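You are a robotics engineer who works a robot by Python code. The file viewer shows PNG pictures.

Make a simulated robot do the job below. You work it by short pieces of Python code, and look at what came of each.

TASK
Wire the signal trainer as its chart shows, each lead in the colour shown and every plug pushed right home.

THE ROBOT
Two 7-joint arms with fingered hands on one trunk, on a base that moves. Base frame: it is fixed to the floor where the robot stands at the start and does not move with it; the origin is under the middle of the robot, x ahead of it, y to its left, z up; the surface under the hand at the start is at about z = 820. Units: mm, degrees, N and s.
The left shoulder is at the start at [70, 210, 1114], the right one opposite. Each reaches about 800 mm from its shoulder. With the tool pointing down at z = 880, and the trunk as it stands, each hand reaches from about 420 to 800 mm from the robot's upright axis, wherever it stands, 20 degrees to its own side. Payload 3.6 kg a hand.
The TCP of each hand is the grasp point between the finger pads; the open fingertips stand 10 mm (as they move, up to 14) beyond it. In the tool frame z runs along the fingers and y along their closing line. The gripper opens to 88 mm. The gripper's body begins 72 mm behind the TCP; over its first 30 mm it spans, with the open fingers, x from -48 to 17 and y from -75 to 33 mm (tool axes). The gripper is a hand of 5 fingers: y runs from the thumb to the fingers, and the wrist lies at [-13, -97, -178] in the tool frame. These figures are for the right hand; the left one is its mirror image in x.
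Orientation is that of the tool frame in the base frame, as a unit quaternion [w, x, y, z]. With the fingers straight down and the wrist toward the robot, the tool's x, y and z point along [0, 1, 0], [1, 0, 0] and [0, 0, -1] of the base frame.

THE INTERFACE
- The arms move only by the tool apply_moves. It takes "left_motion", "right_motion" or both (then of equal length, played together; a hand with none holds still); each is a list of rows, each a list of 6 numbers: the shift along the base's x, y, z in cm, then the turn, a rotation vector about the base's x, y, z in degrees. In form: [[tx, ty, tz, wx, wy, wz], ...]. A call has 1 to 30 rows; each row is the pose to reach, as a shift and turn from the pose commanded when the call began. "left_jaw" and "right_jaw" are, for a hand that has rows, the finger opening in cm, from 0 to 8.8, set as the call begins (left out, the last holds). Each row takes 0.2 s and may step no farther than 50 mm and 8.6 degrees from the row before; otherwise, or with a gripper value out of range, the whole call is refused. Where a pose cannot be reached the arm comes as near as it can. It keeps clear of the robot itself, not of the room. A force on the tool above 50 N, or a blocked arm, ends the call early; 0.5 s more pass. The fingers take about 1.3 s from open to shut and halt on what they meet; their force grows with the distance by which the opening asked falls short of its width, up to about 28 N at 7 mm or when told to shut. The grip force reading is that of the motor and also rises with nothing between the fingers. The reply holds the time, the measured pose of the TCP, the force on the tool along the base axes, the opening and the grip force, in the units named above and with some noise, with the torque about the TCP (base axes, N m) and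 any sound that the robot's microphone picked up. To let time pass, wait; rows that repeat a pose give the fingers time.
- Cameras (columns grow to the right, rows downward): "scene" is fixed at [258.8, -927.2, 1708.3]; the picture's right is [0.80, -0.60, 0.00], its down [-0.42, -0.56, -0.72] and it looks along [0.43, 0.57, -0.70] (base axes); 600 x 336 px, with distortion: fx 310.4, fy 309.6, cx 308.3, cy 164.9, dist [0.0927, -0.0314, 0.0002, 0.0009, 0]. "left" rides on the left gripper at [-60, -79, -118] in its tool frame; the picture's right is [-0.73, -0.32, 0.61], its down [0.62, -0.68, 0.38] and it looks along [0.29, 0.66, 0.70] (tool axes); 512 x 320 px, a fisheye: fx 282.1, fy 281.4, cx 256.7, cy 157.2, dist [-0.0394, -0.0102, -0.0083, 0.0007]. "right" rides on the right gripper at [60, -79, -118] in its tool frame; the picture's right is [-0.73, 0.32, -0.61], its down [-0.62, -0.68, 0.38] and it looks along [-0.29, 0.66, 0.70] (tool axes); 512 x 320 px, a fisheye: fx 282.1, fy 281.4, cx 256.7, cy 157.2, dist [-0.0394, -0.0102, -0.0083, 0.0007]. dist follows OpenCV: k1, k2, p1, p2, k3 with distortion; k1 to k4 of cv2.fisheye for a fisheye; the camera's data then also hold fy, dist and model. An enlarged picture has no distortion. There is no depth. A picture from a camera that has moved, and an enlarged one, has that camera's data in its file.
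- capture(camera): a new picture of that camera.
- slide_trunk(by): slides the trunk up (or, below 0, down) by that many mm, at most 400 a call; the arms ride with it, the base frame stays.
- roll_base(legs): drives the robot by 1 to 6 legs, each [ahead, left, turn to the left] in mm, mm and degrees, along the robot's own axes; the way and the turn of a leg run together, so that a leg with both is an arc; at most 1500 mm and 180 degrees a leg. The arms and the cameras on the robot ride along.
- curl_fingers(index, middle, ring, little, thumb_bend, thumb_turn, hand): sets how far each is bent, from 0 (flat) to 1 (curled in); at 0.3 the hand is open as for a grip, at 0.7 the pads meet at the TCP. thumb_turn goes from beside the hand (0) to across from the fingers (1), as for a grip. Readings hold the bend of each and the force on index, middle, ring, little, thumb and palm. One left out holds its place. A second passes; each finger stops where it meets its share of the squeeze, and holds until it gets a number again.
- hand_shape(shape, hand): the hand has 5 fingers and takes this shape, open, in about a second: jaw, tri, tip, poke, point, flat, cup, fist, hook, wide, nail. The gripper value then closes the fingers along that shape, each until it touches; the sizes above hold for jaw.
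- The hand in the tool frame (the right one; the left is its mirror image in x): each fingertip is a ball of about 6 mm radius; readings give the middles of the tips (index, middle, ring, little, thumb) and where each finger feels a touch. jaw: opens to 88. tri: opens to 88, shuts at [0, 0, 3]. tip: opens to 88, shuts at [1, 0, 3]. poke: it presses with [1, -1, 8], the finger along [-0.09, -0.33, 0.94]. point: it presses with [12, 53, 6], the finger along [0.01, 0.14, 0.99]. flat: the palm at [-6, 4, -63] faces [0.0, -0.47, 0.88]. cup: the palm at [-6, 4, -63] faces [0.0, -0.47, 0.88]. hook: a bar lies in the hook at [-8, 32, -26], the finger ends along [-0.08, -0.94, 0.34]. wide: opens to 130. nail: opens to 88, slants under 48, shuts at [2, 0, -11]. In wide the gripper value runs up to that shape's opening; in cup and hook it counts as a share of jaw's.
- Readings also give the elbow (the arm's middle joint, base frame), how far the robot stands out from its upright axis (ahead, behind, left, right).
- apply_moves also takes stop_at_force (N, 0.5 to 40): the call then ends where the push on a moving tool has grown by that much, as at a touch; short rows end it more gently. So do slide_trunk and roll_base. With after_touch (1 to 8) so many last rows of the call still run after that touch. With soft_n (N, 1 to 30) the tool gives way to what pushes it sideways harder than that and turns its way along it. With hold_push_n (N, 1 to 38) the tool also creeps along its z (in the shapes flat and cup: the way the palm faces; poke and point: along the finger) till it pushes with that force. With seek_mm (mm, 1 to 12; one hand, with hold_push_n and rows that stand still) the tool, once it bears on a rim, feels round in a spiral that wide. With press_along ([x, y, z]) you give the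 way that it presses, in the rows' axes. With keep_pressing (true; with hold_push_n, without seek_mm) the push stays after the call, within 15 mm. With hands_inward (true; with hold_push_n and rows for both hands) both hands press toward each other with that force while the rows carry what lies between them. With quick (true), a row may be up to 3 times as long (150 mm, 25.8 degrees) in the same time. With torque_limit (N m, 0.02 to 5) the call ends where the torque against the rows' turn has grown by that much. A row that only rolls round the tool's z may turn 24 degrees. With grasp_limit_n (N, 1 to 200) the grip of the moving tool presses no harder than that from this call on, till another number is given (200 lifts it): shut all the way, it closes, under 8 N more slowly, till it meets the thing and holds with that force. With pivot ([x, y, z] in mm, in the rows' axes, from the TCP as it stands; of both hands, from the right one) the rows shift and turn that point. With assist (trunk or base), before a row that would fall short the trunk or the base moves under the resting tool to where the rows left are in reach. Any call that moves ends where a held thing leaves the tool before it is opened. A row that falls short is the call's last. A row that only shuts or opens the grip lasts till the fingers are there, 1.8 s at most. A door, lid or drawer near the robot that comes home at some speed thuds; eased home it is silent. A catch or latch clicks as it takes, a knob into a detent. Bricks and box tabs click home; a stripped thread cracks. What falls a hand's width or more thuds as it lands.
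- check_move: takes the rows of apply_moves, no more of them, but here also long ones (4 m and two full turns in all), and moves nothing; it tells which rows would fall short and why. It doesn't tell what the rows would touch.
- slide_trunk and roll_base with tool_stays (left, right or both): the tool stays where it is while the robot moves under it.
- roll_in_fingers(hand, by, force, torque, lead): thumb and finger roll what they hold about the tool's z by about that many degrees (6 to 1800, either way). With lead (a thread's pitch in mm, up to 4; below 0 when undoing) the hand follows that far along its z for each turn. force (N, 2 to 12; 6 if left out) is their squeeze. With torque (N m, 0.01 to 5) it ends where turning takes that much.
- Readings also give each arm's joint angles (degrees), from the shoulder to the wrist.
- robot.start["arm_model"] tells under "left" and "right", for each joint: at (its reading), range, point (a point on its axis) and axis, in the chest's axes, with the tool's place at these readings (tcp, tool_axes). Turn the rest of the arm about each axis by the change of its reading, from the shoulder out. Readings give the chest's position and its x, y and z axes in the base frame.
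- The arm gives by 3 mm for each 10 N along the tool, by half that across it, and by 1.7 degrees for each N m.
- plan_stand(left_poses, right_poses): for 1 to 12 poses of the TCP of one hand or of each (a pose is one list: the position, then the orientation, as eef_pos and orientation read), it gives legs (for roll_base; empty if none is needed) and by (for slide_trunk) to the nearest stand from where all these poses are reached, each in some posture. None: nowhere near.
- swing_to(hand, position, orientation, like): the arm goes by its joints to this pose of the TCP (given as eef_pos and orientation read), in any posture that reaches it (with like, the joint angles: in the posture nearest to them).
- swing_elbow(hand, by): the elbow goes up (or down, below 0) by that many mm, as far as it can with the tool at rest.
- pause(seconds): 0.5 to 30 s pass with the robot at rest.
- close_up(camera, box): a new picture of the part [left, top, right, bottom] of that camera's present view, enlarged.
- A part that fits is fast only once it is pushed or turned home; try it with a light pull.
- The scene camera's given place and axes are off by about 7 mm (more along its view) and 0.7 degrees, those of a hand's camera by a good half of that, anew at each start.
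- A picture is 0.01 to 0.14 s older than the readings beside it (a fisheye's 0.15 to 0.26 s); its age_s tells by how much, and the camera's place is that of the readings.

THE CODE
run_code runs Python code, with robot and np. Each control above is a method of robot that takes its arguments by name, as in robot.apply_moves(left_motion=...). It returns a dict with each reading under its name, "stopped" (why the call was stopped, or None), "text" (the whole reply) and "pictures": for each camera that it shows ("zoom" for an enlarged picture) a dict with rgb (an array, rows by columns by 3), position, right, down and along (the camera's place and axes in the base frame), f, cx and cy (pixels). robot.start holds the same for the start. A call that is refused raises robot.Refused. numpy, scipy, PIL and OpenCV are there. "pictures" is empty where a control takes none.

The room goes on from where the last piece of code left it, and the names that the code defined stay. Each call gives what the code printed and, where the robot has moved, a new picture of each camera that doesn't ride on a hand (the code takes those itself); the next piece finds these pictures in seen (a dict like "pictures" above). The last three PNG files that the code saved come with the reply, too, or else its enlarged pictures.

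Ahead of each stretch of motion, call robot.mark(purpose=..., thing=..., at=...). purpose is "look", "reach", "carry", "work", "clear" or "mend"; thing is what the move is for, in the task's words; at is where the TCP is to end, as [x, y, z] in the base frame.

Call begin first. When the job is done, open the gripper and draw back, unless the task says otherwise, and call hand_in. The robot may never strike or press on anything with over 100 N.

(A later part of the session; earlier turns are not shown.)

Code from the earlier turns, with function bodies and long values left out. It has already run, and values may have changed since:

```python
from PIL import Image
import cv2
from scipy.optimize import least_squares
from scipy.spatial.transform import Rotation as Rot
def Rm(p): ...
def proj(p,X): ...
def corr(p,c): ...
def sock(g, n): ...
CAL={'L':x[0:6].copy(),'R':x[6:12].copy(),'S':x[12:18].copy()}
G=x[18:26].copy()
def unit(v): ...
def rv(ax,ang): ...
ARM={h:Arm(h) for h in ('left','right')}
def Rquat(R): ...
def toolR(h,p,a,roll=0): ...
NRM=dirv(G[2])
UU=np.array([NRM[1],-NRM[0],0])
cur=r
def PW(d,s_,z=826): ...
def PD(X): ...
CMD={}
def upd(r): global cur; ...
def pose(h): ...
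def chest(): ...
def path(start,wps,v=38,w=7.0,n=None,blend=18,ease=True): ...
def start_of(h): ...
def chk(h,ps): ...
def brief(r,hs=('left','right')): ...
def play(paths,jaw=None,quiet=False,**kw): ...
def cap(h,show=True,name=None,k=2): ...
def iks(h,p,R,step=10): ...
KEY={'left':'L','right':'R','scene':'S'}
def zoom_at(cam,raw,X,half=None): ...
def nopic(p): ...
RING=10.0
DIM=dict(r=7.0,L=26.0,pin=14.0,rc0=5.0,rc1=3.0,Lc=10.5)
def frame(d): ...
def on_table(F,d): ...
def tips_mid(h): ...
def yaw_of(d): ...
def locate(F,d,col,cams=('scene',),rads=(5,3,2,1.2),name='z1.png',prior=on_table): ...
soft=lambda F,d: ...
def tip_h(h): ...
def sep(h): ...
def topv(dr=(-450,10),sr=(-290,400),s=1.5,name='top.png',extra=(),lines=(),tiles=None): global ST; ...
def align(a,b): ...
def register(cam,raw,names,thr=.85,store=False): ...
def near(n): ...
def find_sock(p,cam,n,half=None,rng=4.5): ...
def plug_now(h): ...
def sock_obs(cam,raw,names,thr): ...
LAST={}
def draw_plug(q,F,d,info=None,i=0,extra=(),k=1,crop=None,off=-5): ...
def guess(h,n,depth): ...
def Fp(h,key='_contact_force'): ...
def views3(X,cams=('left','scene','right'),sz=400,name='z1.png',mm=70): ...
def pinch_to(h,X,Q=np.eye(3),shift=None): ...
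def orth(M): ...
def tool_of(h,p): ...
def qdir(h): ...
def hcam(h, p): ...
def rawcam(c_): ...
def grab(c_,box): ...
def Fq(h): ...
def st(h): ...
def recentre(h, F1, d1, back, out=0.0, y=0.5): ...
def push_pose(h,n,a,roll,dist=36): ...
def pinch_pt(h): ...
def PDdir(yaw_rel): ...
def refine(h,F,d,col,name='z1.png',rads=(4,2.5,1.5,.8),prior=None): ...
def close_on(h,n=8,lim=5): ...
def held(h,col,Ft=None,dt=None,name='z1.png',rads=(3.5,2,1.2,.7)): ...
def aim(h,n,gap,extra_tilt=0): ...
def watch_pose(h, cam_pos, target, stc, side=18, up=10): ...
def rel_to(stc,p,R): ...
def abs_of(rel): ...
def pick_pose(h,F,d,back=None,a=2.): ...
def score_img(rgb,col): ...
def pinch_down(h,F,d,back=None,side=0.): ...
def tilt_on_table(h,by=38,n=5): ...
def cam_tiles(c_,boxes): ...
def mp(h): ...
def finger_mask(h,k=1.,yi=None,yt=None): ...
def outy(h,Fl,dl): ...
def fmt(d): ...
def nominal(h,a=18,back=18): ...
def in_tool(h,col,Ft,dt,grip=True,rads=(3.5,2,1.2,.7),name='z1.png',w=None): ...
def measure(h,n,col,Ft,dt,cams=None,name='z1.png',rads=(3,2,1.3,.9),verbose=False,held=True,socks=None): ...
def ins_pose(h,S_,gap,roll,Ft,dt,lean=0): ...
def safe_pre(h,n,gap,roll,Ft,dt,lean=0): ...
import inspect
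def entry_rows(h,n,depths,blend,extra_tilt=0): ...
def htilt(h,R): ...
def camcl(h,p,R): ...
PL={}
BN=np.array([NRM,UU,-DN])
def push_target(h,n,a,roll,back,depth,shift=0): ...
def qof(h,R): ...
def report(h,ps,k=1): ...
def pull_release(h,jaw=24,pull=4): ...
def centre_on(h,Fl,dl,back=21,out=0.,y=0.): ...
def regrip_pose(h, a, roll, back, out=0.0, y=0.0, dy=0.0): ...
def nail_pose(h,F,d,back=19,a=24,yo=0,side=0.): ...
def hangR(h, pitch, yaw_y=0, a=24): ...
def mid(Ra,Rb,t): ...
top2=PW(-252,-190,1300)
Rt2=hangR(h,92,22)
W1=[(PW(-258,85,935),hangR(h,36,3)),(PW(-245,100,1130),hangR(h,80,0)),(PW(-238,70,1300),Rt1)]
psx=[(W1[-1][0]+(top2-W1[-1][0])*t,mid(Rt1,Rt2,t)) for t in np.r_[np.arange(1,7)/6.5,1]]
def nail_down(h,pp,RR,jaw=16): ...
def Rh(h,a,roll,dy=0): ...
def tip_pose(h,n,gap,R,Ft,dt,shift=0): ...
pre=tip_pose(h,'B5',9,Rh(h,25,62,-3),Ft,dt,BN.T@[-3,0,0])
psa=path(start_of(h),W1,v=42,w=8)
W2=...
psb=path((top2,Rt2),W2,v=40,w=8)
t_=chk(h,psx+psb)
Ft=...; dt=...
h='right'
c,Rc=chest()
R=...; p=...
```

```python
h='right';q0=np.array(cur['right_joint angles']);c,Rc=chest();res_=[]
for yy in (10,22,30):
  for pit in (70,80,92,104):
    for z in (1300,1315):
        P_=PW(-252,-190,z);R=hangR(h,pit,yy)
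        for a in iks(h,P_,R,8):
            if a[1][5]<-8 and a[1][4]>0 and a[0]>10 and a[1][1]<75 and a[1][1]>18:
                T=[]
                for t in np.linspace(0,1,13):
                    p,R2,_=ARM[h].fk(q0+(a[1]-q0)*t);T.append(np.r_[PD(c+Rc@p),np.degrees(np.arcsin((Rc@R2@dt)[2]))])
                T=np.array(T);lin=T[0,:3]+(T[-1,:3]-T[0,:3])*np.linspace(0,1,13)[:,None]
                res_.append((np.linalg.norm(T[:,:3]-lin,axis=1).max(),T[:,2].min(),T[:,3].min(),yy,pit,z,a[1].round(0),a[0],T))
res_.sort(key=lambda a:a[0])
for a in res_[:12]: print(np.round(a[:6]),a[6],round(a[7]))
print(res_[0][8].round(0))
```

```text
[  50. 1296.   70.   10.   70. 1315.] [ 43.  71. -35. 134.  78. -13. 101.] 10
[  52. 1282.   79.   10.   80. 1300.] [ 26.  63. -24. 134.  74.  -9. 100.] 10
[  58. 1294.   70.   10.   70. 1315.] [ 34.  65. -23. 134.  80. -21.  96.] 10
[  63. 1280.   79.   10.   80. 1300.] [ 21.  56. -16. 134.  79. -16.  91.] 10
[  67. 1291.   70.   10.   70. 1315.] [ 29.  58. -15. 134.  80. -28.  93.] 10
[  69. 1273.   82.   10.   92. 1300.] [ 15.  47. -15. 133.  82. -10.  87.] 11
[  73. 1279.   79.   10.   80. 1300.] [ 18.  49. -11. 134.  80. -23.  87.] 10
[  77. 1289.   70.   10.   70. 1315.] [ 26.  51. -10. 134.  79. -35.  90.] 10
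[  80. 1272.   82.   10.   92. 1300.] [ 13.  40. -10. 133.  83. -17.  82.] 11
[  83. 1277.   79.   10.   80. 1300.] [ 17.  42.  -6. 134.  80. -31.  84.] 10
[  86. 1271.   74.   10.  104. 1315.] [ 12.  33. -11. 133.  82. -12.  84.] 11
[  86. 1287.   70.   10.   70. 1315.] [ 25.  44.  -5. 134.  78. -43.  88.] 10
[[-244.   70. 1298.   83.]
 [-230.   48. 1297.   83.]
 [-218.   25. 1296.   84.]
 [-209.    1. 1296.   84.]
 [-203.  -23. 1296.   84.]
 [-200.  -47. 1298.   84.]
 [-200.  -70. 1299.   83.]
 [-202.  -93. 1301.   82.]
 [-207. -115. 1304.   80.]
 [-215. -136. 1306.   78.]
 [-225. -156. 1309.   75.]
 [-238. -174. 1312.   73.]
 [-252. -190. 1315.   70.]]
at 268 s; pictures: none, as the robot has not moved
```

```python
h='right';top2=PW(-250,-190,1312);Rt2=hangR(h,72,12)
so=[a for a in iks(h,top2,Rt2,4) if a[1][5]<0 and a[1][4]>0 and a[0]>8];like=min(so,key=lambda a:abs(a[1][5]+24))[1];print(like)
W2=[(PW(-252,-186,1266),Rt2),(PW(-250,-20,1100),mid(Rt2,pre[1],.35)),(PW(-190,50,1000),mid(Rt2,pre[1],.68)),(pre[0]-NRM*28+UU*8+[0,0,16],pre[1]),pre]
r=upd(robot.swing_to(hand=h,position=[float(x) for x in top2],orientation=[float(x) for x in Rquat(Rt2)],like=[float(x) for x in like]));CMD.pop(h,None);brief(r,[h])
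psb=path(start_of(h),W2,v=40,w=8)
t_=chk(h,psb);print(t_[:300])
if t_.startswith('every row'):
    r=play({h:psb})
    LAST['shift']=BN.T@[-3,0,0];LAST['h']=h
    Ft,dt=measure(h,'B5','Y',Ft,dt,verbose=True);topv()
```

```text
[ 30.13  60.56 -19.3  132.13  88.09 -22.31  85.85]
t 270.6 stopped=None
 right pos [700.9, 45.4, 1311.7] F [0.5, 0.1, 0.0] M [0.02, -0.02, 0.0] w 8.2 grip 4.6 q [-29.7, 117.2, 21.6, 132.8, 94.2, 28.5, 99.6]
 >right_touch: [[2.6, 4.9, -11.1], -, -, -, [3.0, -5.8, -12.0]]
right hand would fall short: row 15, 16, 17, 18 (row 15: joint 1, 7 at its end (1 is at the shoulder); short by 32.0 mm and 6.0 degrees; another posture of the arm reaches the last pose; with assist the robot looks for a place from which the rows are in reach)
right fingertips at the last pose, as n
at 271 s; pictures: scene
```

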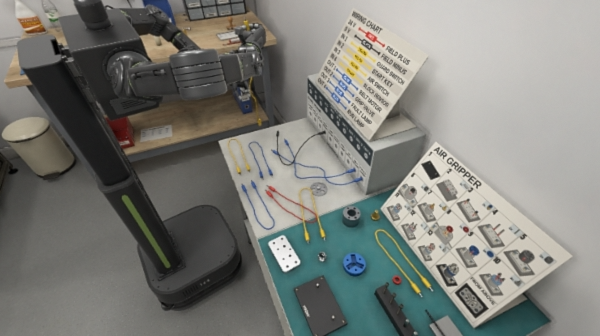

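```python
h='right';p,R=pose(h);c,Rc=chest();print(cur['right_elbow'],c)
for a in sorted(iks(h,p,R,6),key=lambda a:a[2][2]): 
    if a[1][4]>0: print(round(a[0]),a[1].round(0),(c+Rc@a[2]).round(0))
cap('left')
Image.fromarray(rawcam('scene')['rgb'][20:260,120:420]).resize((900,720),Image.LANCZOS).save('z1.png')
```

```text
[413.8, -322.2, 1393.0] [ 261.7  161.1 1278.6]
2 [ 27.   6.  13. 132.  73. -79.  73.] [ 484.  -92. 1019.]
7 [ 25.  11.  11. 132.  75. -74.  75.] [ 476. -119. 1020.]
12 [ 24.  16.   8. 132.  76. -69.  77.] [ 468. -145. 1024.]
12 [ 24.  22.   6. 132.  78. -63.  78.] [ 461. -170. 1031.]
12 [ 23.  27.   3. 132.  79. -58.  79.] [ 454. -195. 1040.]
12 [ 23.  32.   1. 132.  81. -52.  80.] [ 447. -218. 1052.]
12 [ 23.  38.  -2. 132.  82. -47.  81.] [ 440. -240. 1067.]
12 [ 24.  43.  -5. 132.  84. -41.  82.] [ 434. -261. 1084.]
12 [ 24.  48.  -8. 132.  85. -36.  83.] [ 429. -280. 1103.]
12 [ 26.  54. -12. 132.  87. -30.  84.] [ 424. -297. 1124.]
12 [ 28.  59. -17. 132.  89. -24.  84.] [ 419. -311. 1147.]
12 [ 32.  64. -23. 132.  91. -19.  84.] [ 416. -323. 1171.]
12 [ 38.  69. -31. 132.  94. -13.  84.] [ 413. -333. 1196.]
12 [ 48.  73. -43. 132. 100.  -8.  80.] [ 410. -340. 1222.]
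12 [ 64.  76. -61. 132. 127.  -2.  54.] [ 409. -344. 1249.]
12 [ 87.  78. -87. 132.  69.   4. 115.] [ 408. -346. 1277.]
12 [ 112.   77. -113.  132.   83.    9.  103.] [ 408. -345. 1304.]
12 [-50. 106.  47. 132.  87.  15. 101.] [ 409. -341. 1331.]
12 [ 130.   74. -133.  132.   87.   15.  101.] [ 409. -341. 1331.]
12 [-39. 110.  34. 132.  90.  21. 100.] [ 411. -335. 1357.]
1 [ 141.   70. -146.  132.   90.   21.  100.] [ 411. -335. 1357.]
12 [-32. 115.  25. 132.  92.  26. 100.] [ 413. -326. 1383.]
12 [-28. 120.  18. 132.  94.  32. 101.] [ 416. -314. 1408.]
12 [-26. 125.  13. 132.  95.  37. 102.] [ 420. -300. 1431.]
12 [-24. 130.   9. 132.  97.  43. 103.] [ 425. -284. 1452.]
11 [-23. 136.   6. 132.  98.  48. 104.] [ 430. -265. 1472.]
6 [-22. 141.   3. 132. 100.  54. 105.] [ 436. -245. 1489.]
1 [-22. 146.  -0. 132. 101.  60. 106.] [ 442. -223. 1504.]
at 276 s; pictures: left.png, z1.png
```

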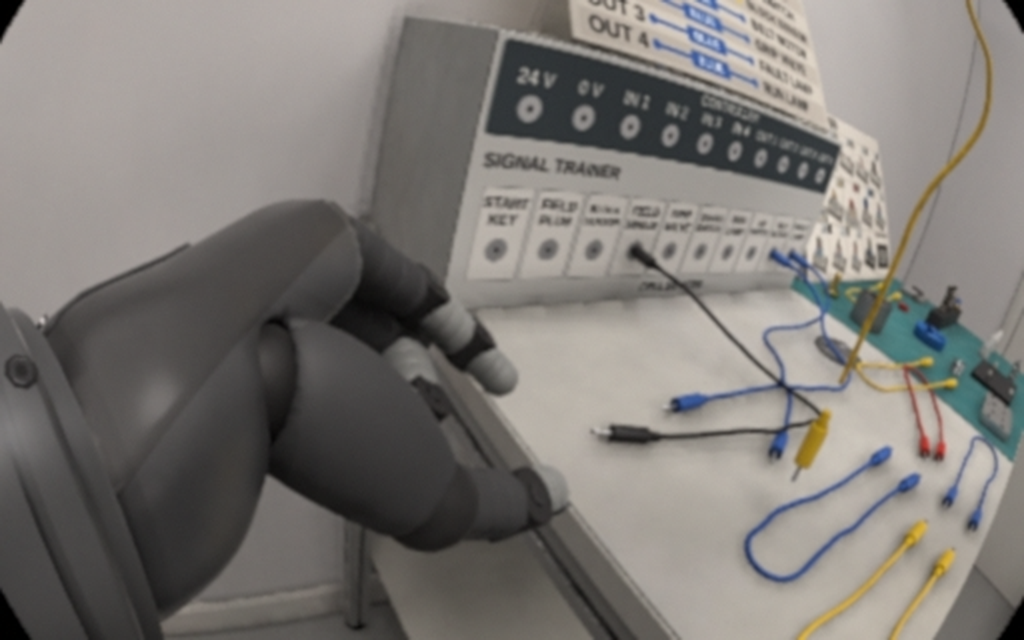

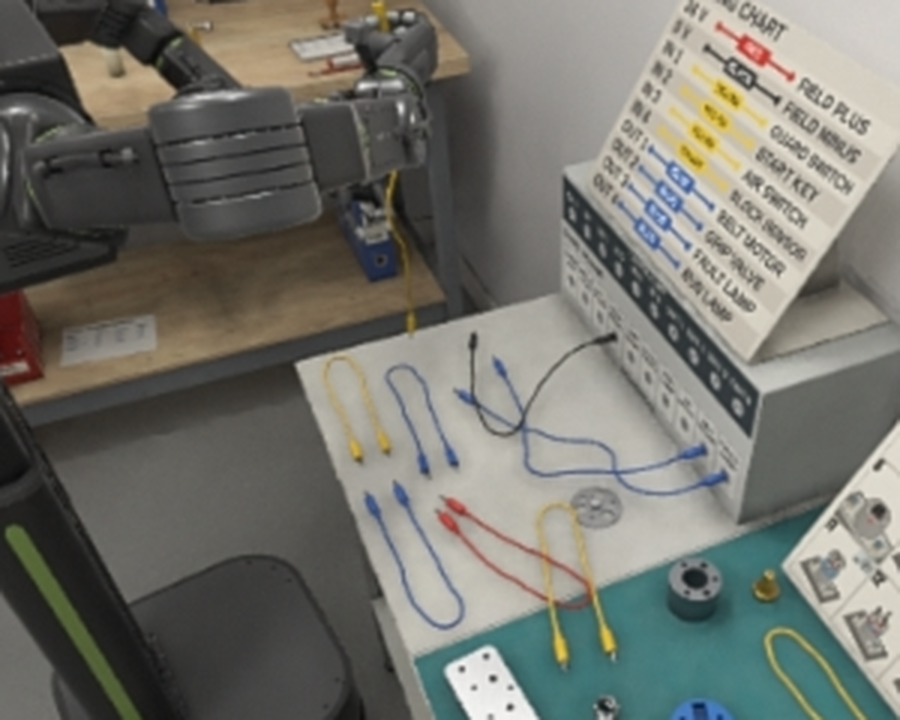

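```python
h='right';import re
def okrows(h,ps):
    t=chk(h,ps)
    if t.startswith('every row'): return 'ok'
    return re.sub(r'; another.*|; with assist.*','',t.split('\n')[0].replace(h+' hand would fall short: ',''))[:110]
def endR(roll): return tip_pose(h,'B5',9,Rh(h,25,roll,-3),Ft,dt,BN.T@[-3,0,0])
for roll in (62,45,30):
  pr=endR(roll)
  for pit,yy in ((60,12),(45,12),(30,12),(45,0),(30,0),(45,25),(30,25),(15,12)):
    Ra=hangR(h,pit,yy)
    W2=[(PW(-252,-186,1266),mid(Rt2,Ra,.35)),(PW(-251,-90,1170),Ra),(PW(-250,-20,1100),mid(Ra,pr[1],.25)),(PW(-190,50,1000),mid(Ra,pr[1],.65)),(pr[0]-NRM*28+UU*8+[0,0,16],pr[1]),pr]
    ps=path(start_of(h),W2,v=40,w=8);print(roll,pit,yy,len(ps),okrows(h,ps+[(pr[0]+NRM*25,Rh(h,28,roll,2))]))
```

```text
62 60 12 20 row 17, 18, 19, 20, 21 (row 17: joint 1, 7 at its end (1 is at the shoulder); short by 36.0 mm and 7.0 degrees
62 45 12 20 row 17, 18, 19, 20, 21 (row 17: joint 1, 2, 7 at its end (1 is at the shoulder); short by 35.0 mm and 7.0 degr
62 30 12 21 row 18, 19, 20, 21, 22 (row 18: joint 1, 2, 7 at its end (1 is at the shoulder); short by 36.0 mm and 8.0 degr
62 45 0 20 ok
62 30 0 21 row 18, 19, 20, 21, 22 (row 18: joint 1, 5 at its end (1 is at the shoulder); short by 35.0 mm and 7.0 degrees
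62 45 25 21 row 17, 18, 19, 20, 21, 22 (row 17: joint 1, 2, 7 at its end (1 is at the shoulder); short by 7.0 mm and 1.0 d
62 30 25 23 row 19, 20, 21, 22, 23, 24 (row 19: joint 1, 2, 7 at its end (1 is at the shoulder); short by 11.0 mm and 3.0 
62 15 12 24 row 20, 21, 22, 23, 24, 25 (row 20: joint 2, 7 at its end (1 is at the shoulder); short by 13.0 mm and 3.0 deg
45 60 12 20 ok
45 45 12 20 ok
45 30 12 21 ok
45 45 0 19 row 16, 17, 18, 19, 20 (row 16: joint 1, 2 at its end (1 is at the shoulder); short by 4.0 mm and 1.0 degrees
45 30 0 20 row 17, 18, 19, 20, 21 (row 17: joint 1, 2, 5 at its end (1 is at the shoulder); short by 8.0 mm and 2.0 degre
45 45 25 21 row 18, 19, 20, 21, 22 (row 18: joint 1, 7 at its end (1 is at the shoulder); short by 17.0 mm and 4.0 degrees
45 30 25 23 row 20, 21, 22, 23, 24 (row 20: joint 1, 7 at its end (1 is at the shoulder); short by 18.0 mm and 4.0 degrees
45 15 12 23 ok
30 60 12 20 row 16, 17, 18, 19, 20, 21 (row 16: joint 2, 5 at its end (1 is at the shoulder); short by 24.0 mm and 6.0 deg
30 45 12 20 ok
30 30 12 21 ok
30 45 0 20 row 15, 16, 17, 18, 19, 20, 21 (row 15: joint 2, 5 at its end (1 is at the shoulder); short by 24.0 mm and 5.0
30 30 0 20 row 15, 16, 17, 18, 19, 20, 21 (row 15: joint 2, 5 at its end (1 is at the shoulder); short by 39.0 mm and 8.0
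30 45 25 22 ok
30 30 25 23 ok
30 15 12 23 ok
at 287 s; pictures: scene
```

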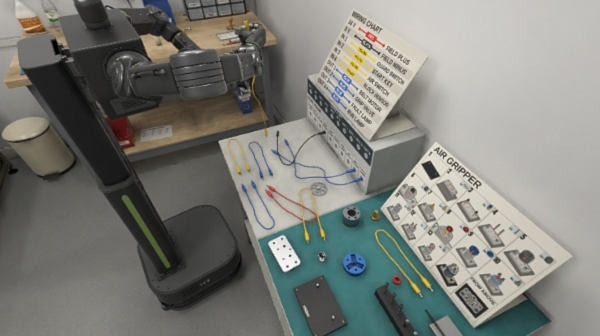

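```python
h='right';roll=45;pr=endR(roll);Ra=hangR(h,52,12)
W2=[(PW(-252,-186,1266),mid(Rt2,Ra,.35)),(PW(-251,-90,1170),Ra),(PW(-250,-20,1100),mid(Ra,pr[1],.25)),(PW(-190,50,1000),mid(Ra,pr[1],.65)),(pr[0]-NRM*28+UU*8+[0,0,16],pr[1]),pr]
ps=path(start_of(h),W2,v=40,w=8);t_=okrows(h,ps+[(pr[0]+NRM*25,Rh(h,28,roll,2))]);print(t_)
if t_=='ok':
    r=play({h:ps})
    LAST['shift']=BN.T@[-3,0,0];LAST['h']=h
    Ft,dt=in_tool(h,'Y',Ft,dt,name=None)
    Ft,dt=measure(h,'B5','Y',Ft,dt,verbose=True);topv()
```

```text
ok
t 292.3 stopped=None
 right pos [871.9, -200.3, 863.3] F [0.4, 0.1, -0.1] M [-0.01, -0.02, -0.03] w 7.4 grip 4.8 q [44.2, 42.0, -50.9, 61.7, 56.4, -60.6, 130.5]
 >right_touch: [[3.5, 5.2, -11.6], -, -, -, [2.7, -7.6, -11.9]]
 >right joints allow a turn about the tool's z of: [40.0, -130.0]
hand cam: tilt 22.7 back 18.6 out -0.4 y -0.3 dy 1.8 {'n': [24], 'inl': 24, 'med': 0.55}
right B4 0.76(-3.5,-1.8) B6 0.76(-3.1,-2.6)
scene B4 0.92(0.3,-0.1) B5 0.95(0.0,0.0) B6 0.97(0.0,0.0) B7 0.97(0.0,0.1) T3 0.94(0.1,-0.2) T4 0.95(0.0,-0.0) T6 0.96(0.1,-0.1) T7 0.96(-0.0,0.0)
left B4 0.99(-1.0,0.9) B5 0.99(-1.0,1.1) T3 0.99(-1.0,0.7) T4 0.98(-0.9,0.9) T5 0.98(-0.9,1.0) T6 0.97(-0.7,1.4) T7 0.98(-0.7,1.6)
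B5 tip(n,right,up) [-9.9  2.6 -1.2] sd 0.2 dir 6.4 4.8 | tilt 17.0 back 18.2 out -0.2 y -0.3 dy -1.9 | shift [-3.  -0.7 -0.7] [22, 18, 38] [2, 8, 7] med 0.37
at 292 s; pictures: scene, z1.png, top.png
```

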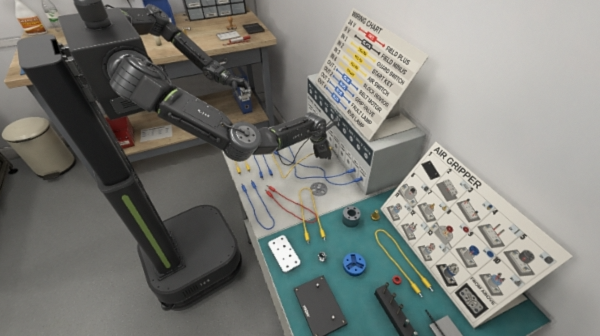

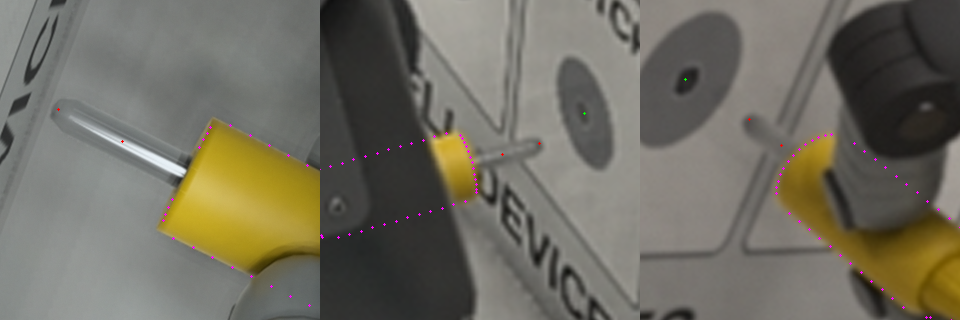

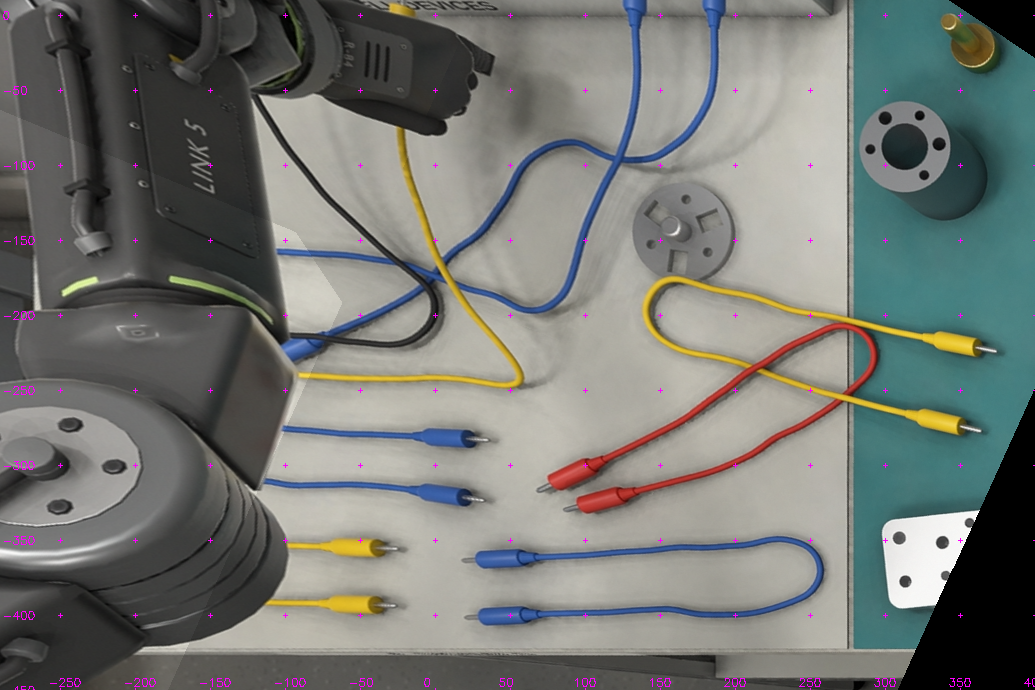

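```python
def aim2(h,n,gap,Rnew):
    F,d=LAST['F'],LAST['d'];tip=F+d*DIM['pin'];pt,Rt=pose(h);pt=pt+LAST['shift'];pc,Rc_=start_of(h);Q=Rnew@Rt.T
    return pc+(sock(G,n)-NRM*gap+Q@(pt-tip)-pt),Q@Rc_
def entry2(h,n,depths,blend,Rf):
    F,d=LAST['F'],LAST['d'];pt,Rt=pose(h);pt=pt+LAST['shift'];pc,Rc_=start_of(h);S_=sock(G,n)
    m=pt+Rt@mp(h);L=(F-m)@d+DIM['pin'];Pn=F+d*DIM['pin']-d*L;out=[];w=Rot.from_matrix(Rf@Rt.T).as_rotvec()
    for x,b in zip(depths,blend):
        db=unit(d*(1-b)+NRM*b);Q=Rot.from_rotvec(w*min(b,1)).as_matrix()
        new=S_+NRM*x-db*L+Q@(pt-Pn);out.append((pc+new-pt,Q@Rc_))
    return out
def info(h): p,R=pose(h);print('hand tilt/dy',np.round(htilt(h,R),1),'cam',camcl(h,p+LAST['shift'],R),'q',cur[h+'_joint angles'])
h='right';robot.mark(purpose='work',thing='yellow lead plug into GUARD SWITCH',at=[float(x) for x in (sock(G,'B5')-NRM*20)])
tg=aim2(h,'B5',2.5,Rh(h,22,roll,2));r=play({h:path(start_of(h),[tg],v=5,w=3,n=3)},quiet=True)
Ft,dt=measure(h,'B5','Y',Ft,dt);info(h)
```

```text
B5 tip(n,right,up) [-1.4  1.4  0.5] sd 0.3 dir 1.2 6.8 | tilt 16.5 back 18.0 out 0.7 y -0.1 dy -2.1 | shift [-3.9  0.6 -0.1] [22, 14, 38] [0, 7, 6] med 0.17
hand tilt/dy [22.2  1.8] cam 22 q [45.1, 41.1, -50.3, 58.0, 59.3, -58.5, 121.0]
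at 293 s; pictures: scene, z1.png
```

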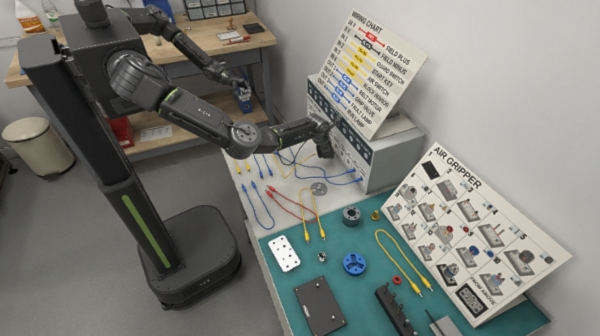

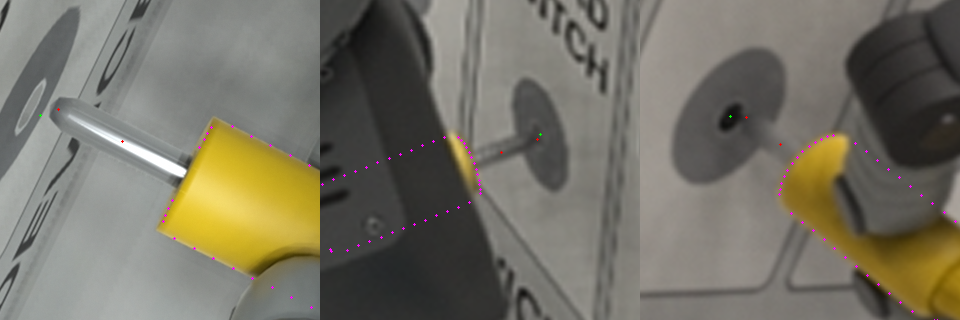

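```python
raw=rawcam('right');ims=[]
for n in ['B3','B4','B5','B6','B7','T5','T6']:
    p=zoom_at('right',raw,sock(G,n))
    if p is None: print(n,'none');continue
    uv,sc,off,im=find_sock(p,'right',n,rng=7);print(n,round(sc,2),off.round(1),im.shape)
    a=p['rgb'].copy();cv2.circle(a,tuple(uv.round().astype(int).tolist()),3,(0,255,0),-1);ims.append(cv2.resize(a,(300,300)))
Image.fromarray(np.hstack(ims)).save('z1.png');print(RING)
```

```text
B3 0.73 [-5.2 -0.7] (197, 118, 3)
B4 0.71 [-5.3 -1.8] (215, 126, 3)
B5 0.64 [-5.3 -2.8] (256, 141, 3)
B6 0.68 [-5.3 -3.3] (263, 129, 3)
B7 0 [0. 0.] (9, 9, 3)
T5 0 [0. 0.] (9, 9, 3)
T6 none
10.0
at 293 s; pictures: z1.png
```

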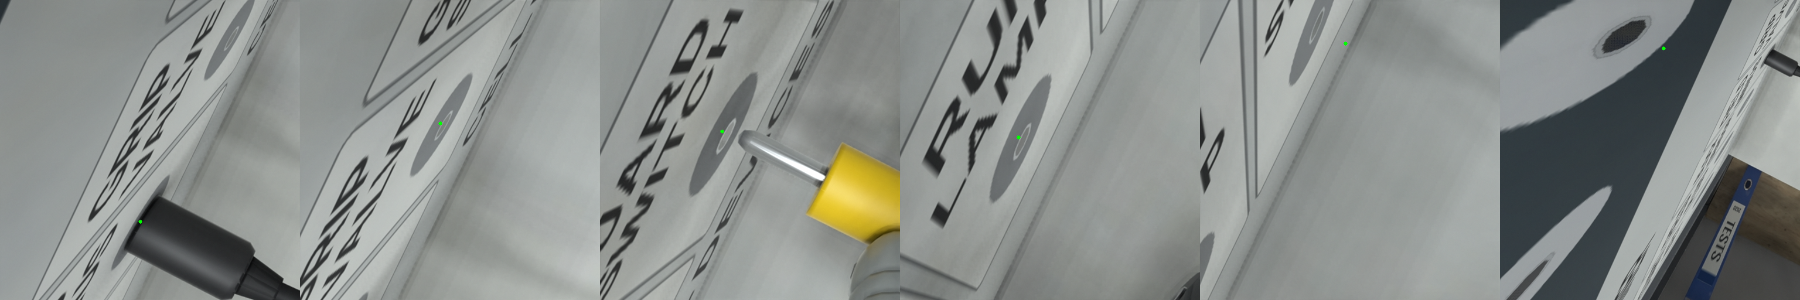

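```python
src=inspect.getsource(find_sock).replace("def find_sock(p,cam,n,half=None,rng=4.5):","def find_sock(p,cam,n,half=None,rng=4.5,e=0,hole=.15):").replace("q=corr(p,CAL[KEY[cam]])","q=corr(p,CAL[KEY[cam]]+e)").replace("np.where(rr<2.2,.15,","np.where(rr<2.2,hole,")
SRC={'find_sock':src};exec(src)
def own_obs(h,raw,names,sh):
    M=Rm(raw);e=np.r_[M.T@sh,0,0,0];P={}
    for n in names:
        X=sock(G,n)-sh;dist=np.linalg.norm(X-raw['position'])
        if dist<45: continue
        p=zoom_at(h,raw,X,float(np.clip(130/dist,1,2.6)))
        if p is not None: P[n]=p
    obs=[];txt=''
    for it,(rng,thr) in enumerate(((5,.5),(2.5,.7),(1.5,.78))):
        obs=[];txt=[]
        for n,p in P.items():
            uv,sc,off,im=find_sock(p,h,n,rng=rng,e=e,hole=.4)
            if sc>thr: obs.append((nopic(p),n,uv,sc));txt.append('%s %.2f(%.1f,%.1f)'%(n,sc,*off))
        if not obs: break
        e=least_squares(lambda x:np.concatenate([x/np.array([2.5]*3+[.15]*3)]+[(proj(corr(p,CAL[KEY[h]]+x),sock(G,n))[0]-uv)/(1 if sc>.9 else 2.5) for p,n,uv,sc in obs]),e,loss='soft_l1').x
    return obs,' '.join(txt)
src=inspect.getsource(measure).replace("ob,txt=sock_obs(c_,raw,socks or near(n),.75 if c_==h else .88)","ob,txt=own_obs(h,raw,socks or near(n),LAST['shift']) if c_==h else sock_obs(c_,raw,socks or near(n),.88)")
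SRC['measure']=src;exec(src)
Ft,dt=measure(h,'B5','Y',Ft,dt,verbose=True)
```

```text
right B4 0.95(0.0,0.0) B5 0.86(0.1,-0.1) B6 0.94(-0.0,-0.0)
scene B5 0.92(0.1,0.2) B6 0.95(-0.0,0.0) B7 0.97(0.0,0.0) T3 0.94(0.1,-0.2) T4 0.96(0.0,0.0) T6 0.95(0.1,-0.0) T7 0.96(-0.0,0.0)
left B4 0.99(-1.5,0.6) B5 0.95(-1.4,0.7) T3 0.98(-1.5,0.3) T4 0.97(-1.4,0.5) T5 0.98(-1.4,0.7) T6 0.97(-1.1,1.0)
B5 tip(n,right,up) [-2.6  1.   0.5] sd 0.3 dir 1.6 6.1 | tilt 16.8 back 18.3 out -0.6 y -1.1 dy -1.4 | shift [-5.3 -0.2 -1.2] [22, 13, 38] [3, 7, 6] med 0.49
at 293 s; pictures: z1.png
```

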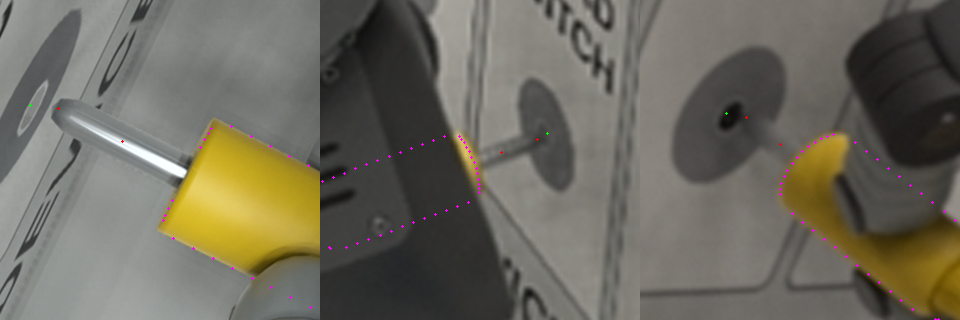

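```python
h='right';LAST['F']=LAST['F']+UU*.3
r=play({h:entry2(h,'B5',[-1.8,-.5,1.3,2.4,3.1,3.8],[0,0,0,.45,.9,1.2],Rh(h,26,roll,2))},stop_at_force=4,quiet=True);st(h)
Ft,dt=guess(h,'B5',3.5);Ft,dt=measure(h,'B5','Y',Ft,dt);info(h)
```

```text
t 295.1 F(n,q,y) [-0.5  0.4  1.4] ff [2.5, 2.0] grip 2.8 [[3.0, 9.8, -9.5], [2.2, -10.8, -12.0]] [[3.3, 5.1, -10.2], [3.3, -5.9, -11.2]] [] 
B5 tip(n,right,up) [ 2.4 -0.   0. ] sd 0.2 dir -2.0 -1.6 | tilt 28.4 back 18.0 out -0.6 y -0.5 dy 1.9 | shift [-2.8 -0.2 -1.7] [24, 16, 38] [4, 7, 7] med 0.23
hand tilt/dy [25.9  2.2] cam 27 q [44.0, 41.8, -49.9, 60.4, 56.6, -56.2, 125.7]
at 295 s; pictures: scene, z1.png
```

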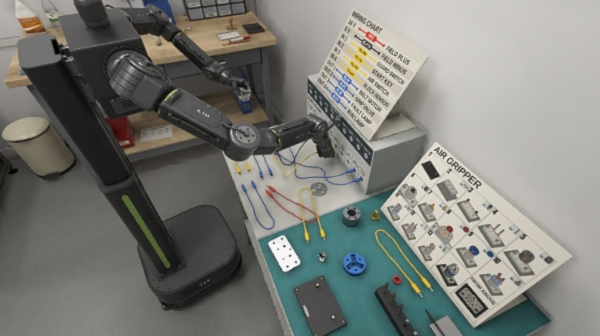

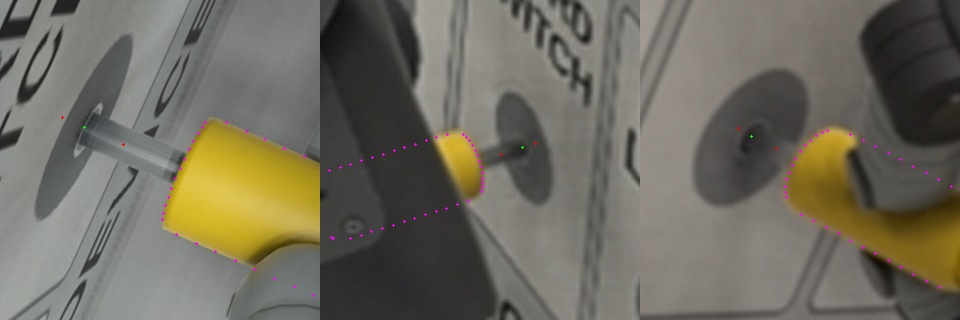

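```python
def push1(h,n,col,to=9.5,grip=14,k=.8):
    global Ft,dt
    p0,R0=start_of(h);d=LAST['d'];x0=LAST['err'][0];lat=(d-NRM*(d@NRM))*(LAST['o']['back']+DIM['pin']-1)*k;L=to-x0
    r=play({h:[(p0+lat*a+NRM*L*b,R0) for a,b in ((.5,.03),(1,.12),(1,.3),(1,.55),(1,.8),(1,1))]},jaw={h:0},grasp_limit_n=grip,quiet=True);st(h)
    Ft,dt=guess(h,n,to-2.5);Ft,dt=measure(h,n,col,Ft,dt)
push1('right','B5','Y',10)
```

```text
t 296.8 F(n,q,y) [-2.7 -0.2  0.3] ff [13.0, 11.6] grip 13.6 [[2.6, 7.9, -10.1], [1.8, -8.7, -13.4]] [[3.0, 5.6, -9.1], [1.6, -5.7, -12.2]] [] 
B5 tip(n,right,up) [ 6.9 -0.2  0.3] sd 0.3 dir -3.6 1.1 | tilt 27.6 back 16.9 out -0.8 y 1.0 dy -1.2 | shift [-5.4  1.  -2.4] [27, 14, 38] [3, 7, 5] med 0.20
at 297 s; pictures: scene, z1.png
```

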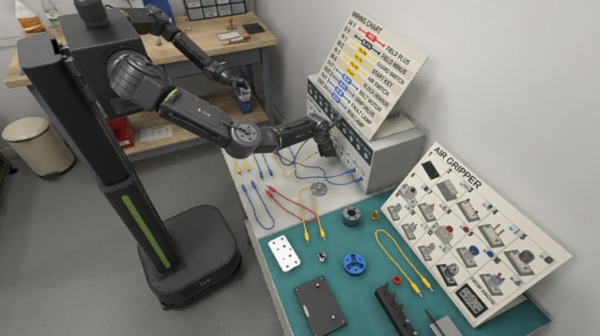

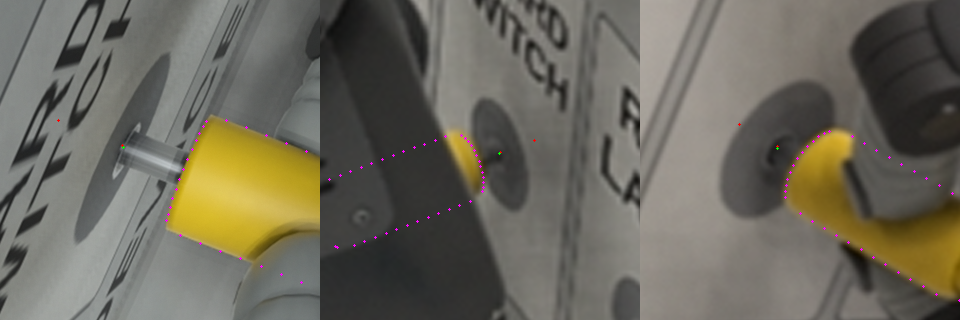

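```python
def push2(h,n,col,grip=22,k=.8,target=15):
    global Ft,dt
    p0,R0=start_of(h);d=LAST['d'];x0=LAST['err'][0];lat=(d-NRM*(d@NRM))*(LAST['o']['back']+DIM['pin']-3)*k;L=13.5-x0+(target+Fq(h)[0])/2.3+1.2
    r=play({h:[(p0+lat*a+NRM*L*b,R0) for a,b in ((.6,.03),(1,.12),(1,.3),(1,.5),(1,.7),(1,.87),(1,1))]},jaw={h:0},grasp_limit_n=grip,quiet=True);st(h)
    Ft,dt=guess(h,n,13);Ft,dt=measure(h,n,col,Ft,dt);info(h)
push2('right','B5','Y')
```

```text
t 298.5 F(n,q,y) [-16.4   0.9   1.5] ff [21.4, 19.3] grip 22.5 [[2.6, 7.9, -10.1], [0.6, -8.9, -12.6]] [[3.3, 6.7, -9.0], [1.4, -4.7, -12.4]] ['heard: snap'] 
B5 tip(n,right,up) [13.7 -0.1  0.4] sd 0.3 dir -0.6 1.7 | tilt 25.1 back 14.0 out -1.1 y 0.9 dy 0.3 | shift [-4.6 -0.4 -1.3] [24, 9, 36] [2, 5, 5] med 0.34
hand tilt/dy [25.9  1.9] cam 11 q [47.2, 37.6, -49.7, 52.1, 57.1, -55.7, 121.4]
at 299 s; pictures: scene, z1.png
```

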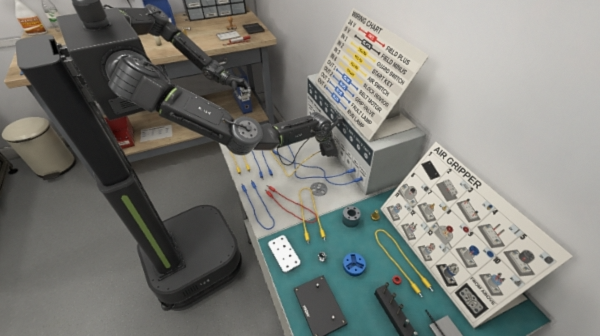

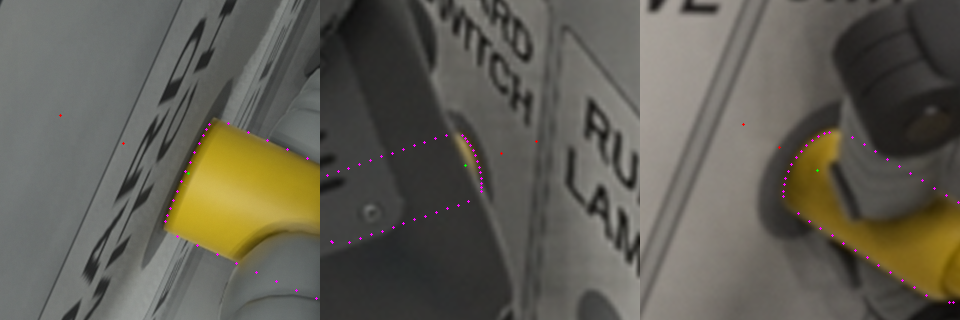

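```python
h='right';pull_release(h,20,5)
topv((-400,-130),(40,390),3.2,'z1.png');cap('left')
```

```text
pull 1.4 N [21.0, 18.1]
at 301 s; pictures: scene, z1.png, left.png
```

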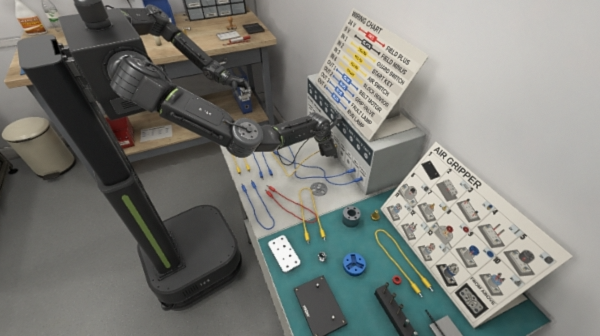

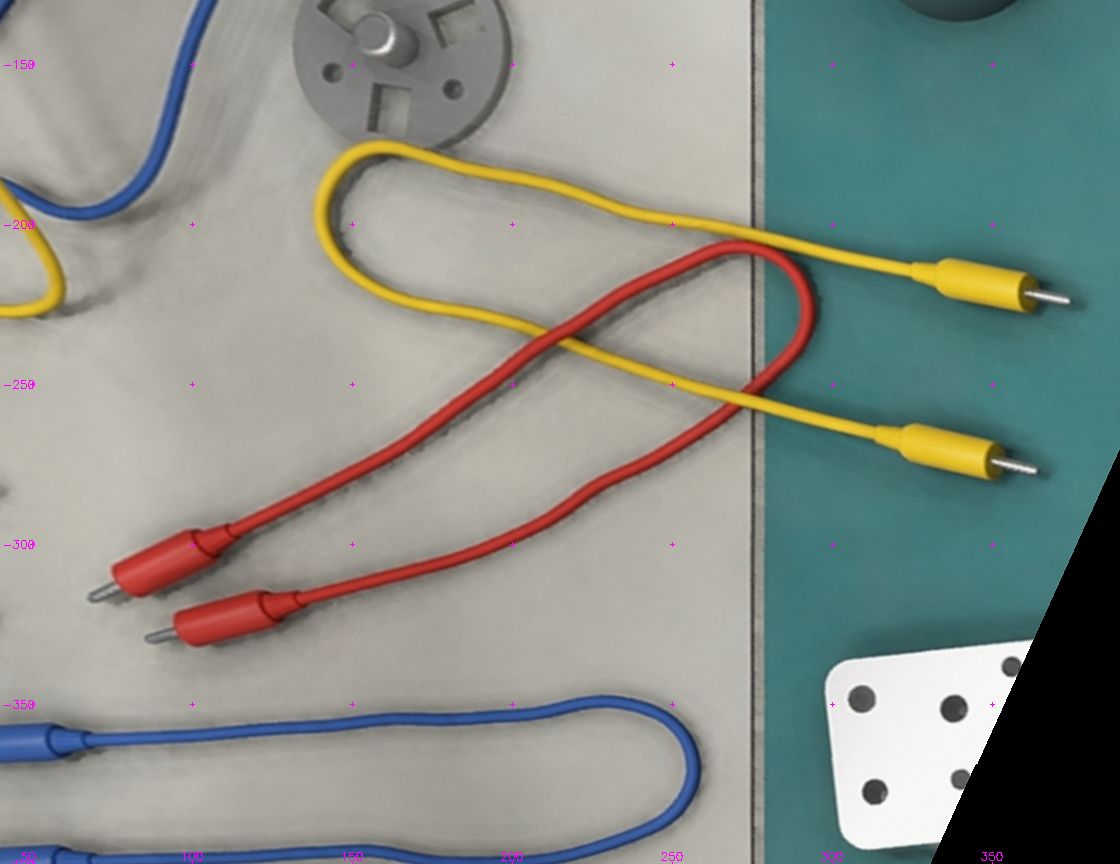

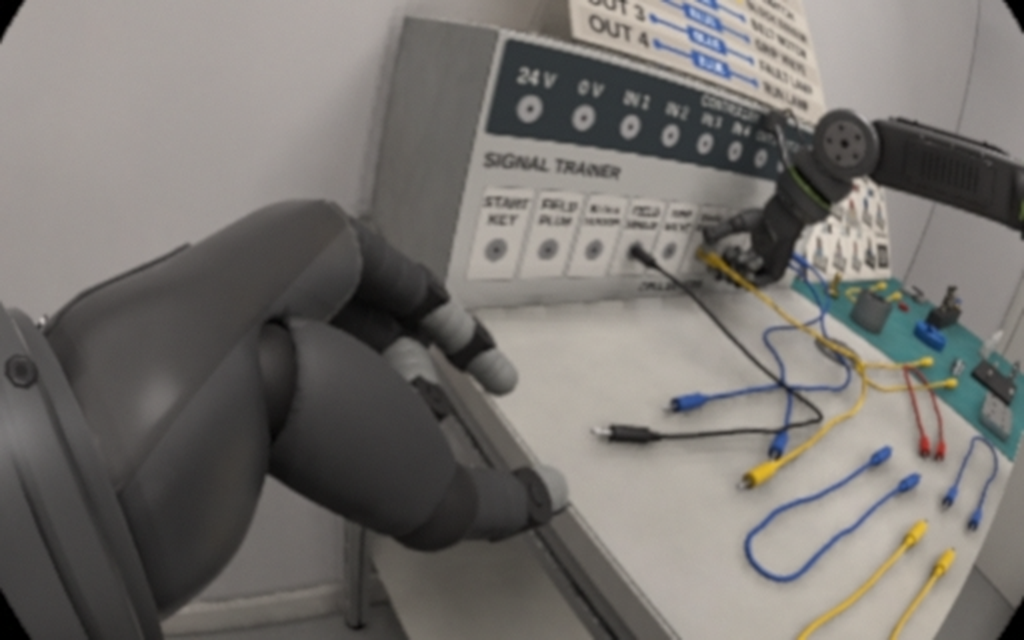

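```python
h='right'
PL['Ra']=locate(*PL['Ra'],'R',name=None);PL['Rb']=locate(*PL['Rb'],'R',name=None)
Fa,da=PL['Ra'];Fb,db=PL['Rb']
pa,Ra_=nail_pose(h,Fa,da,20,24,8,0)
p0,R0=start_of(h);q0=qof(h,R0)
W=[(p0-q0*28-NRM*10,R0),(PW(-130,75,935),mid(R0,Ra_,.35)),(pa+[0,0,70]+NRM*25,Ra_),(pa+[0,0,30],Ra_)]
ps=path((p0,R0),W,w=8);print(len(ps));report(h,ps,2);t_=okrows(h,ps+[(pa,Ra_)]);print(t_)
if t_=='ok':
    robot.mark(purpose='reach',thing='red lead for FIELD PLUS',at=[float(x) for x in pa])
    r=play({h:ps},jaw={h:20})
    Fa,da,_=refine(h,Fa,da,'R',name='z1.png',rads=(3,2,1.2,.8));Fb,db,_=refine(h,Fb,db,'R',name='z2.png',rads=(3,2,1.2,.8))
```

```text
F [ 570.91 -225.63  826.09] panel [-326.63  100.43  826.09] yaw 93.9 pitch -0.2 {'n': [47], 'inl': 47, 'med': 0.91}
F [ 589.09 -210.17  826.09] panel [-311.7    81.81  826.09] yaw 104.5 pitch -0.2 {'n': [47], 'inl': 47, 'med': 0.82}
19
[(44, 9, 35), (68, 42, 39), (86, 75, 44), (100, 106, 34), (95, 132, 38), (90, 161, 40), (85, 192, 40), (80, 223, 33), (64, 250, 29), (33, 270, 28)]
ok
t 306.3 stopped=None
 right pos [572.7, -244.2, 848.2] F [-0.6, -0.2, -0.4] M [0.0, 0.06, 0.01] w 20.5 grip 0.0 q [-38.6, 54.1, 16.0, 98.2, 100.5, -44.3, -33.6]
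 >right joints allow a turn about the tool's z of: [10.0, -60.0]
moved by [-2.01  0.52 -0.77] yaw 93.9 -> 94.2 pitch 0.1 {'n': [26], 'inl': 26, 'med': 0.28}
moved by [-1.83  0.73 -1.17] yaw 104.5 -> 105.3 pitch 0.6 {'n': [47], 'inl': 46, 'med': 0.37}
at 306 s; pictures: scene, z1.png, z2.png
```

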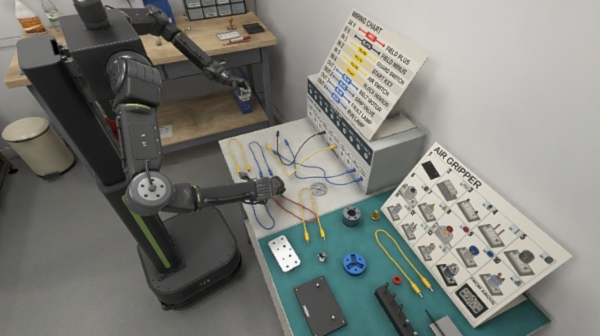

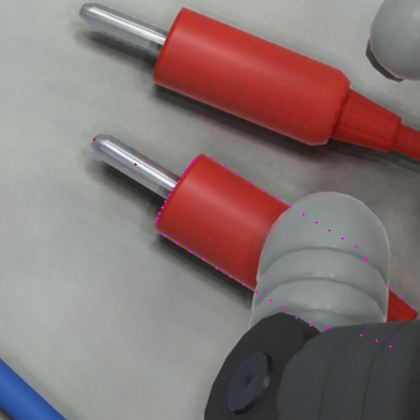

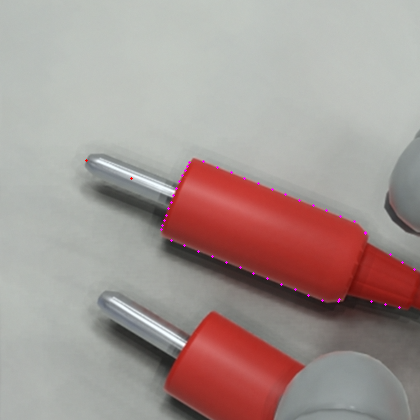

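```python
h='right';pa,Ra_=nail_pose(h,Fa,da,20,24,8,-1.0);pt,Rt=pose(h);pc,Rc_=start_of(h);off=pc-pt;off[2]=0;yv=Rc_[:,1].copy();yv[2]=0;yv=unit(yv)
pb,Rb_=nail_pose(h,Fb,db,19,24,2,0)
rows=[(pa+off+[0,0,z]-yv*y,Rc_) for z,y in ((21,0),(13,0),(7,0),(4.5,0),(4,2),(4,8),(4,15),(4,21),(4,22),(9,20.5),(16,18))]
Rn=Rb_@Rt.T@Rc_
rows+=path(rows[-1],[(pb+off+[0,0,18],Rn)],v=16,w=4)
r=play({h:rows},jaw={h:16},stop_at_force=4);print(tip_h(h))
Fb,db,_=refine(h,Fb,db,'R',name='z1.png',rads=(3,2,1.2,.8));Fa2,da2,_=refine(h,Fa-yv*20,da,'R',name=None,rads=(6,4,2,1.2,.8))
views3(Fb-db*18,sz=450,mm=120,name='z2.png')
```

```text
t 311.5 stopped=None
 right pos [592.3, -224.2, 836.1] F [0.4, -0.4, -0.2] M [0.02, -0.01, -0.01] w 16.6 grip 0.1 q [-29.6, 55.5, 6.3, 95.4, 99.6, -44.6, -35.5]
 >right joints allow a turn about the tool's z of: [100.0, -60.0]
[26.8, 50.5, 49.9, 51.2, 28.6]
moved by [2.3  1.52 1.44] yaw 105.3 -> 104.8 pitch -0.4 {'n': [27], 'inl': 27, 'med': 0.17}
moved by [-0.27 -0.77  1.08] yaw 94.2 -> 106.8 pitch -0.7 {'n': [47], 'inl': 47, 'med': 0.14}
at 312 s; pictures: scene, z1.png, z2.png
```

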